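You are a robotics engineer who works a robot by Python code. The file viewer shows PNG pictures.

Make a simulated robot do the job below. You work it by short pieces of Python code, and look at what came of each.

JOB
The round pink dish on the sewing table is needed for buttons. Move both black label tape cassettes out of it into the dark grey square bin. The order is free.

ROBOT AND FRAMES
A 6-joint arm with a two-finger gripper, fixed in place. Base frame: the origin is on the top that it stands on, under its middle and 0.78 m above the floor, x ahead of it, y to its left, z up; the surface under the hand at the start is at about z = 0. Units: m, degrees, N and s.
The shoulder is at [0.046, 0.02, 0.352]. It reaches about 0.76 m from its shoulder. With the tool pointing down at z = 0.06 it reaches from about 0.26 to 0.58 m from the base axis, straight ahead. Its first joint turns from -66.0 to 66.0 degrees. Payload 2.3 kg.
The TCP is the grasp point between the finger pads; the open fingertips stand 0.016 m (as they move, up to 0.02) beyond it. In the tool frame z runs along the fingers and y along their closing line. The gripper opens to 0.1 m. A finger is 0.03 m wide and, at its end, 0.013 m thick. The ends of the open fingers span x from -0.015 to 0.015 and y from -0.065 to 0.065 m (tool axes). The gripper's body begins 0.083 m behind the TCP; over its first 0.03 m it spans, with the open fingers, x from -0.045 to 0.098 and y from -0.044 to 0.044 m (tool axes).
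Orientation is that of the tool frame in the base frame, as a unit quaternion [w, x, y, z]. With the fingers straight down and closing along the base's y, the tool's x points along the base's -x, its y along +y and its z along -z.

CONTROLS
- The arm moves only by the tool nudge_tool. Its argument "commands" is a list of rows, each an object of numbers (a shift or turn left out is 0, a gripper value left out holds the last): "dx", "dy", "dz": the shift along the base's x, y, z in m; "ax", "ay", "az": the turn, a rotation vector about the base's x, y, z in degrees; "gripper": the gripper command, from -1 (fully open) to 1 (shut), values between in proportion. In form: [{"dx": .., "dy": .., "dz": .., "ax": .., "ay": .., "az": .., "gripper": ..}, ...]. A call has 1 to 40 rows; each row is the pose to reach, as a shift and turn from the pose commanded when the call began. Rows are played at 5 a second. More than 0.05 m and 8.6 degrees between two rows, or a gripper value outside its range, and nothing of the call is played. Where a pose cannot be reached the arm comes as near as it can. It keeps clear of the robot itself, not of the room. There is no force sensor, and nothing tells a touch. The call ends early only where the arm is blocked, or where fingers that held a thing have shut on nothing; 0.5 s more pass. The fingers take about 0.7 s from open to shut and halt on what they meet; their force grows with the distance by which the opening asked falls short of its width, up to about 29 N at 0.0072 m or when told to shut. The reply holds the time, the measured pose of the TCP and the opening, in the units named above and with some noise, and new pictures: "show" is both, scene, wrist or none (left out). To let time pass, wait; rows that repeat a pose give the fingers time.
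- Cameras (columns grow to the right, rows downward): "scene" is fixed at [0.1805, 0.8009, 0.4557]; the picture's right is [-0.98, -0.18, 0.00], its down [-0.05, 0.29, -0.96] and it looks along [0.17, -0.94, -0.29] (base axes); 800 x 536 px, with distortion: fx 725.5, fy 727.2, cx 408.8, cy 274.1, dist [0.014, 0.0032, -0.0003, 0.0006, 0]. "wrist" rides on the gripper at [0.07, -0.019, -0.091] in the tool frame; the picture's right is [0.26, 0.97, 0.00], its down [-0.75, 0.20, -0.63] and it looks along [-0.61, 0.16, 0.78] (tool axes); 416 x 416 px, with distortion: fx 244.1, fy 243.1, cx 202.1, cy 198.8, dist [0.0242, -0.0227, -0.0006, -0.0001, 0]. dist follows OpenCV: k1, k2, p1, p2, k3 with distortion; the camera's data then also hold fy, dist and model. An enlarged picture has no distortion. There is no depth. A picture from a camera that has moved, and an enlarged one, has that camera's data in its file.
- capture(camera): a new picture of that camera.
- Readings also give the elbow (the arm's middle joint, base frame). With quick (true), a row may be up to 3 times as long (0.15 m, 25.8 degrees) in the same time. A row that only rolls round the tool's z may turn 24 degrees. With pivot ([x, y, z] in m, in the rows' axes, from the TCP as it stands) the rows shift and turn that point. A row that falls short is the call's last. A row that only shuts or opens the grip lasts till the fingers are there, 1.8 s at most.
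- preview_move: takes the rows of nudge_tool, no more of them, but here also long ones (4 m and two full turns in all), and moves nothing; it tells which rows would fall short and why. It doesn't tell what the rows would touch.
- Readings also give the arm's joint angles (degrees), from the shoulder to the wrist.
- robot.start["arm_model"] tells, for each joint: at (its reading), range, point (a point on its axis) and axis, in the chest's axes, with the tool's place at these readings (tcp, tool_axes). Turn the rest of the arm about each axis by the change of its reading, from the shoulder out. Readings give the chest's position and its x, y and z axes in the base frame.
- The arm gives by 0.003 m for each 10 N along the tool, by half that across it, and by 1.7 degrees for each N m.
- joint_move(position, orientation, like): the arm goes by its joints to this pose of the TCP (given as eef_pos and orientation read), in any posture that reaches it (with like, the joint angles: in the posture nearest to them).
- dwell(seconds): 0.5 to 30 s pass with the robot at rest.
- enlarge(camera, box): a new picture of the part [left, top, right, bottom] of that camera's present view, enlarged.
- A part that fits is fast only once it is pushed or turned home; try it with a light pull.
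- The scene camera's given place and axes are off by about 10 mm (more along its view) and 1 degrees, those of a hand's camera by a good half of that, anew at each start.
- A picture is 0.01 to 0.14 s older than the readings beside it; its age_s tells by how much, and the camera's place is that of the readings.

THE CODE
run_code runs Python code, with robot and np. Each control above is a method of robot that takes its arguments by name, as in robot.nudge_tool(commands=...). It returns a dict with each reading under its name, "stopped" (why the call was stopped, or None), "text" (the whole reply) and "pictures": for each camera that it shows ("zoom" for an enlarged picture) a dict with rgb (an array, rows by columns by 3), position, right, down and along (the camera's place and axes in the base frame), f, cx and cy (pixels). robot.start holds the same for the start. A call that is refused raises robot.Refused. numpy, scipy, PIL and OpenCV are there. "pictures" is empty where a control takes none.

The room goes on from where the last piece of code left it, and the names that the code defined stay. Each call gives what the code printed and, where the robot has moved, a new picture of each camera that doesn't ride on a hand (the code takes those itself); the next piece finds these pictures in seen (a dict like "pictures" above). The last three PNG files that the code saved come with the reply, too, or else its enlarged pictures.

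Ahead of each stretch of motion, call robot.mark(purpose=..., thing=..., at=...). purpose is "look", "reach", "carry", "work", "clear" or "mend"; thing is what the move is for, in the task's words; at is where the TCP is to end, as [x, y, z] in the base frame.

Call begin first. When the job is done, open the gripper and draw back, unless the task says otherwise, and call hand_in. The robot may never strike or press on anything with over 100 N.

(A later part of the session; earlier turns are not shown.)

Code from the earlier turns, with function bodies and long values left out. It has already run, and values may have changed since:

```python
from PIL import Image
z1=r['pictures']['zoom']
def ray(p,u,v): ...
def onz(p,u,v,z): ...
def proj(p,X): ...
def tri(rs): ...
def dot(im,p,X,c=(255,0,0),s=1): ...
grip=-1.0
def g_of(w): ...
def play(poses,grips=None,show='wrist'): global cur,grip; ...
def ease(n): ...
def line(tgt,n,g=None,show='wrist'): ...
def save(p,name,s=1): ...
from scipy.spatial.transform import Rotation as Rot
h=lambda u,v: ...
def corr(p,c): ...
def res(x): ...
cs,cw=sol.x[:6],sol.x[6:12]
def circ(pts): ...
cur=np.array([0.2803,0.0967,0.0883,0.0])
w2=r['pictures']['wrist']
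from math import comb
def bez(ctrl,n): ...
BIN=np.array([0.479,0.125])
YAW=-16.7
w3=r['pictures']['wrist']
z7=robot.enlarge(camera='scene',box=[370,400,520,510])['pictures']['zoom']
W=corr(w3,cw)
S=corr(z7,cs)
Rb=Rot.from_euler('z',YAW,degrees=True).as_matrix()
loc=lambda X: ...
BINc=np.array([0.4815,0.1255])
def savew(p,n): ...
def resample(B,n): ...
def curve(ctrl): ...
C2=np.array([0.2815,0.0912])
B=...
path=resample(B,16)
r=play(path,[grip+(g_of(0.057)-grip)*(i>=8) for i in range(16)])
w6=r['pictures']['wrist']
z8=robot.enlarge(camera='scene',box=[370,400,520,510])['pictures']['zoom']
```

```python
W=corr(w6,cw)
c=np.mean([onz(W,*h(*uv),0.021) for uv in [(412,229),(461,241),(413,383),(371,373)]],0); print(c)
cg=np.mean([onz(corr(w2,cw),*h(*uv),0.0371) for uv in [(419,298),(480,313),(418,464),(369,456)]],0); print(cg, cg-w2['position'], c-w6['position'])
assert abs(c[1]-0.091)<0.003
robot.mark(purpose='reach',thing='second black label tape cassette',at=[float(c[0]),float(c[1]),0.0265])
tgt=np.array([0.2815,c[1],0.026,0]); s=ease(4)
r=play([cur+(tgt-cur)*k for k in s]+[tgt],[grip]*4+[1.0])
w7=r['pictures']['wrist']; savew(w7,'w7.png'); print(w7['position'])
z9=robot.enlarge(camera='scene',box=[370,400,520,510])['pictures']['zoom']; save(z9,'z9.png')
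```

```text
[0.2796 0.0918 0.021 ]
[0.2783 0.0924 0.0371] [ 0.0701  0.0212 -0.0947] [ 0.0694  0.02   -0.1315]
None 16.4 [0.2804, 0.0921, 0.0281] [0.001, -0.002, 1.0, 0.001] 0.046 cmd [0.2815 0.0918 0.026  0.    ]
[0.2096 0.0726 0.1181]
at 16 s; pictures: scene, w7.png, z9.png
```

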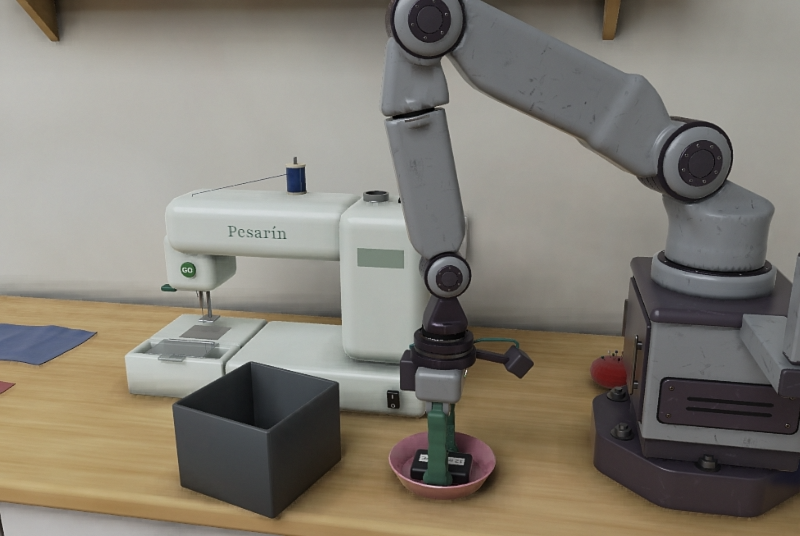

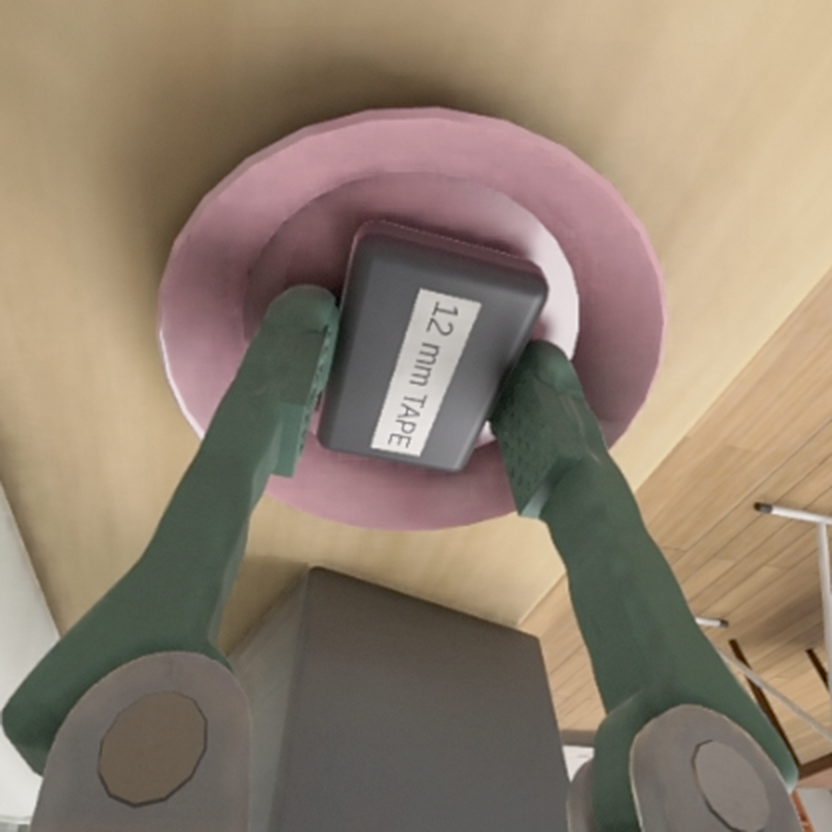

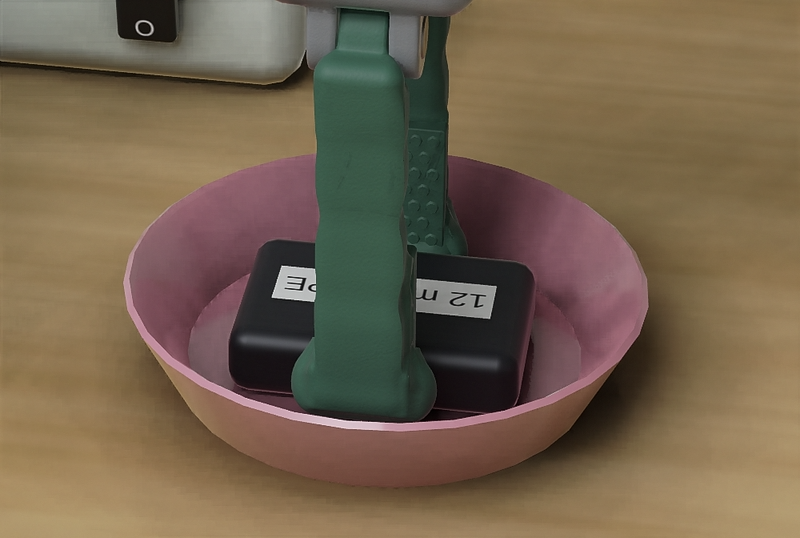

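```python
B=np.vstack([curve([cur,[cur[0],cur[1],0.06,0]]),curve([[cur[0],cur[1],0.06,0],[cur[0],cur[1],0.175,0],[0.33,0.10,0.19,-3],[*BINc,0.205,YAW],[*BINc,0.115,YAW]]),curve([[*BINc,0.115,YAW],[*BINc,0.044,YAW]])])
path=resample(B,19)
robot.mark(purpose='carry',thing='second black label tape cassette',at=[*BINc,0.044])
r=play(path)
w8=r['pictures']['wrist']; savew(w8,'w8.png'); print(w8['position'])
```

```text
None 20.6 [0.4794, 0.1272, 0.0452] [0.001, 0.144, 0.99, 0.001] 0.046 cmd [  0.4815   0.1255   0.044  -16.7   ]
[0.4075 0.1272 0.1356]
at 21 s; pictures: scene, w8.png
```

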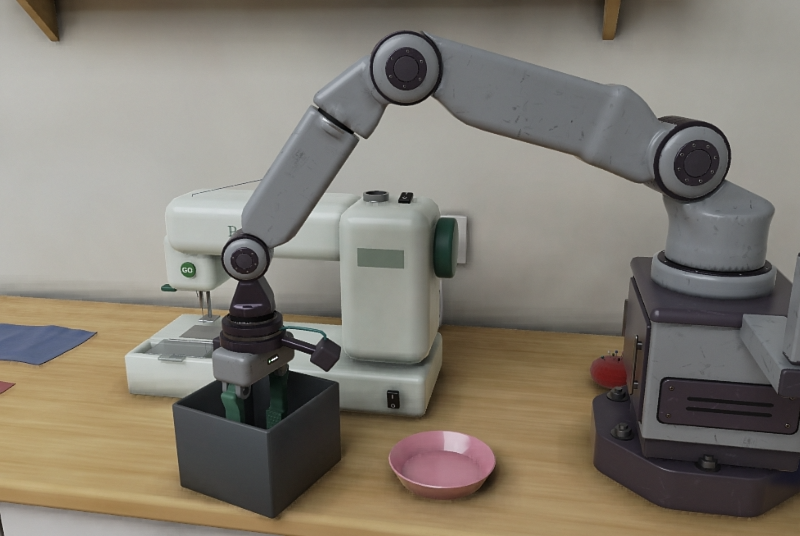

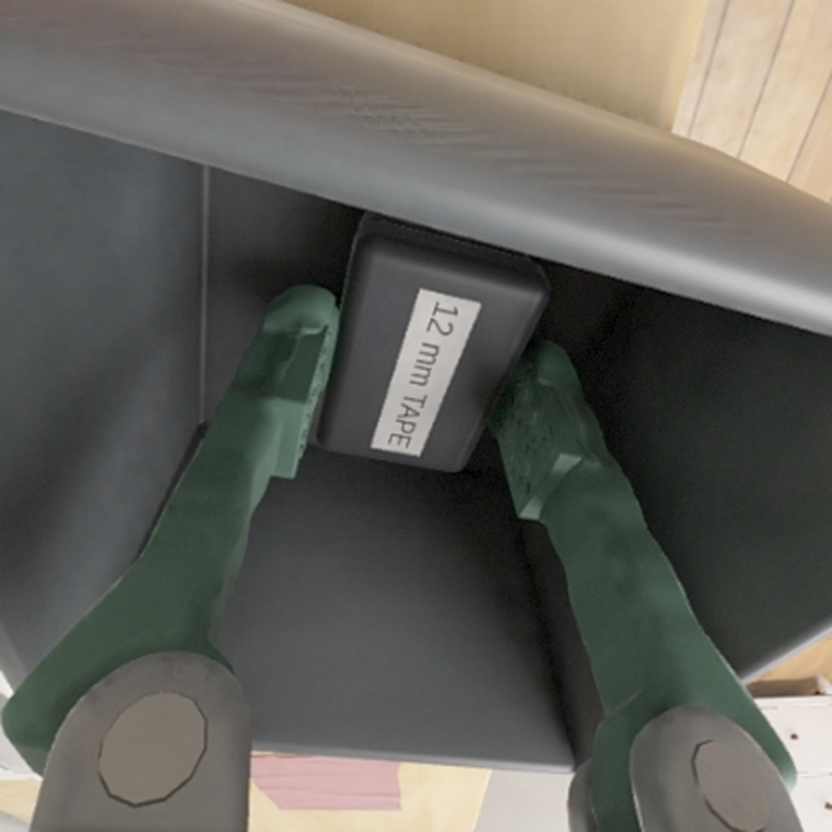

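```python
robot.mark(purpose='clear',thing='second black label tape cassette',at=[*BINc,0.22])
tgt=np.array([*BINc,0.22,YAW]); poses=[cur.copy()]+[cur+(tgt-cur)*k for k in ease(9)]
gs=[g_of(0.06+0.04*np.clip((p[2]-0.135)/0.06,0,1)) for p in poses]
r=play(poses,[max(-1,g) for g in gs])
w9=r['pictures']['wrist']; savew(w9,'w9.png')
wz=robot.enlarge(camera='wrist',box=[110,0,310,200])['pictures']['zoom']; savew(wz,'wz9.png')
z10=robot.enlarge(camera='scene',box=[110,290,520,536])['pictures']['zoom']; save(z10,'z10.png')
```

```text
None 23.2 [0.4796, 0.1239, 0.2209] [0.001, 0.144, 0.99, 0.001] 0.0997 cmd [  0.4815   0.1255   0.22   -16.7   ]
at 23 s; pictures: scene, w9.png, wz9.png, z10.png
```

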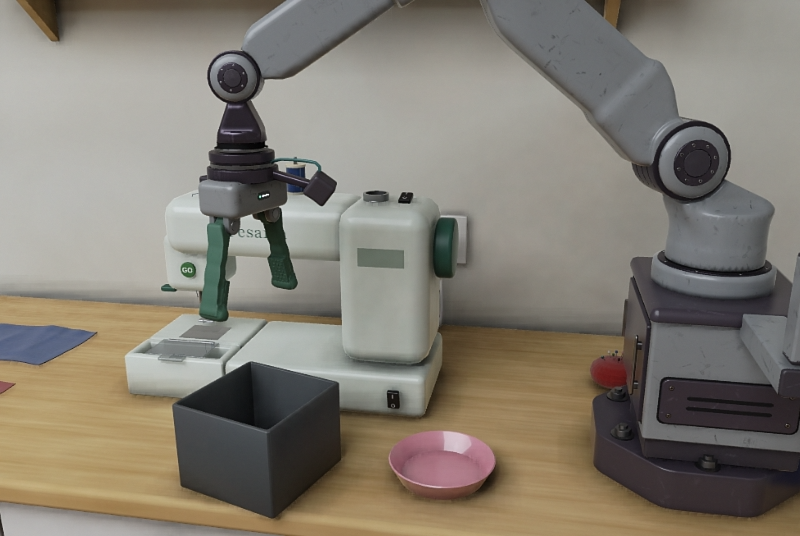

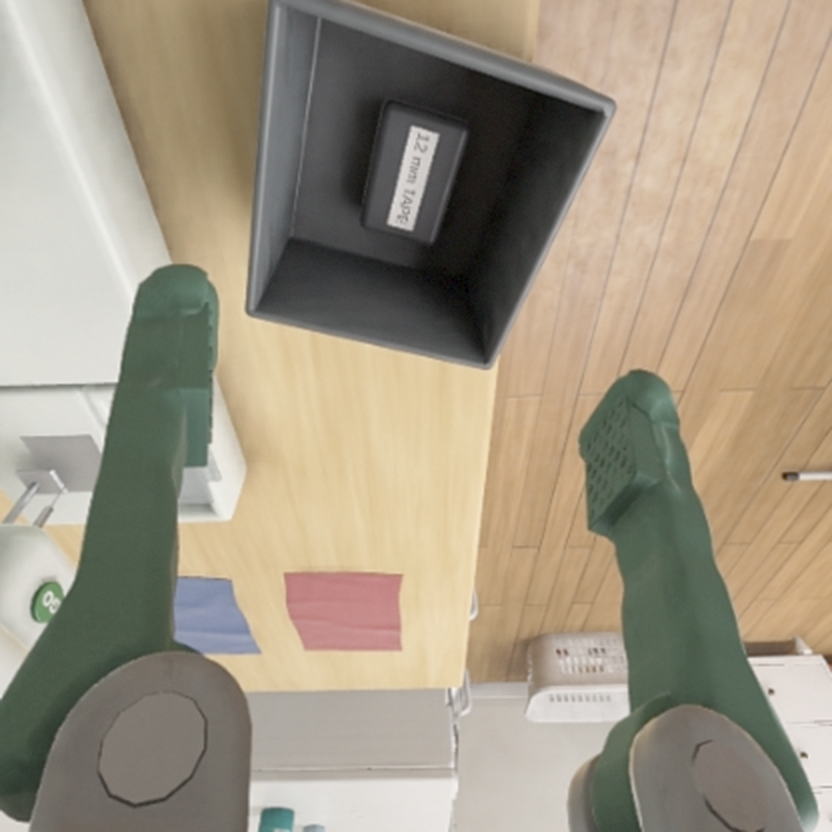

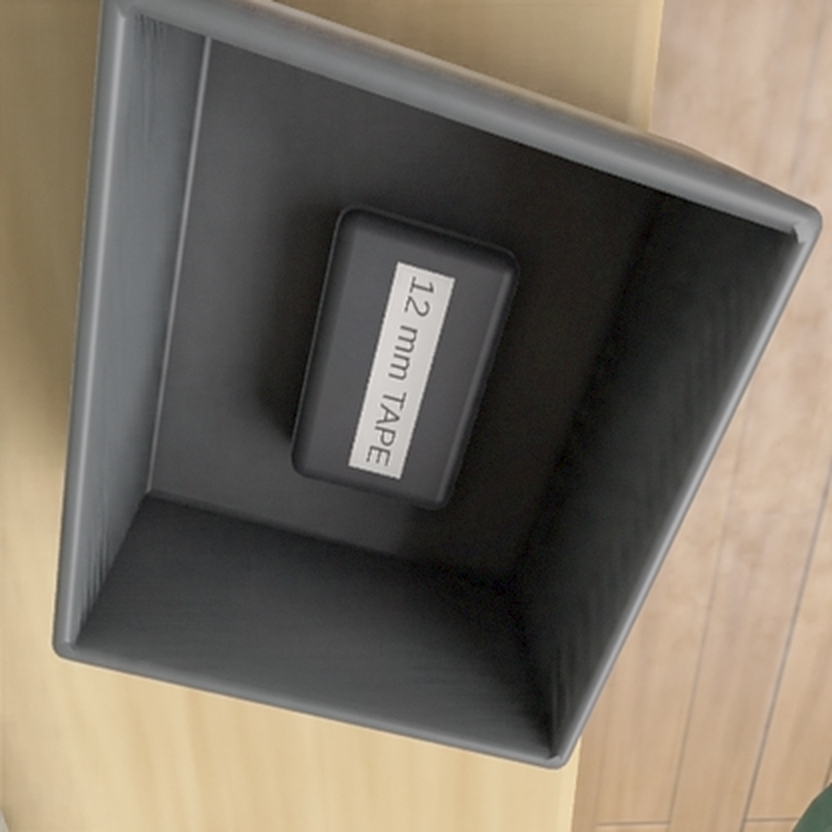

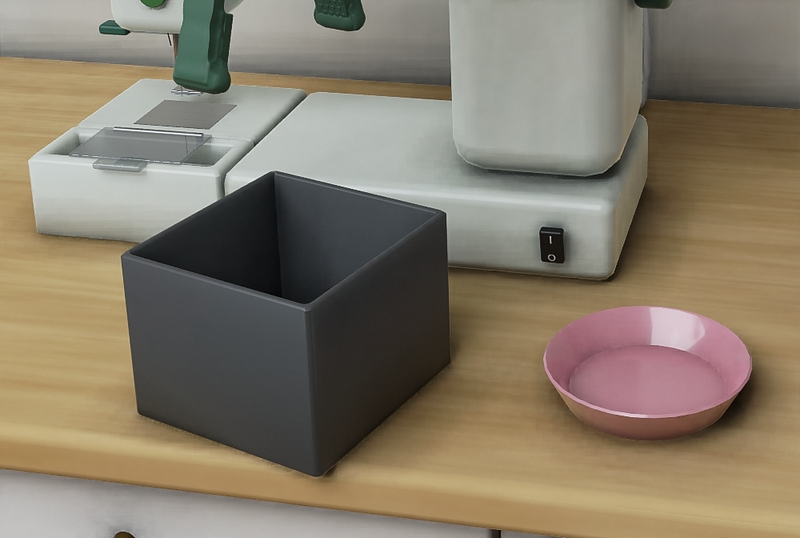

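Request:
hand_in()

```text
Handed in.
```

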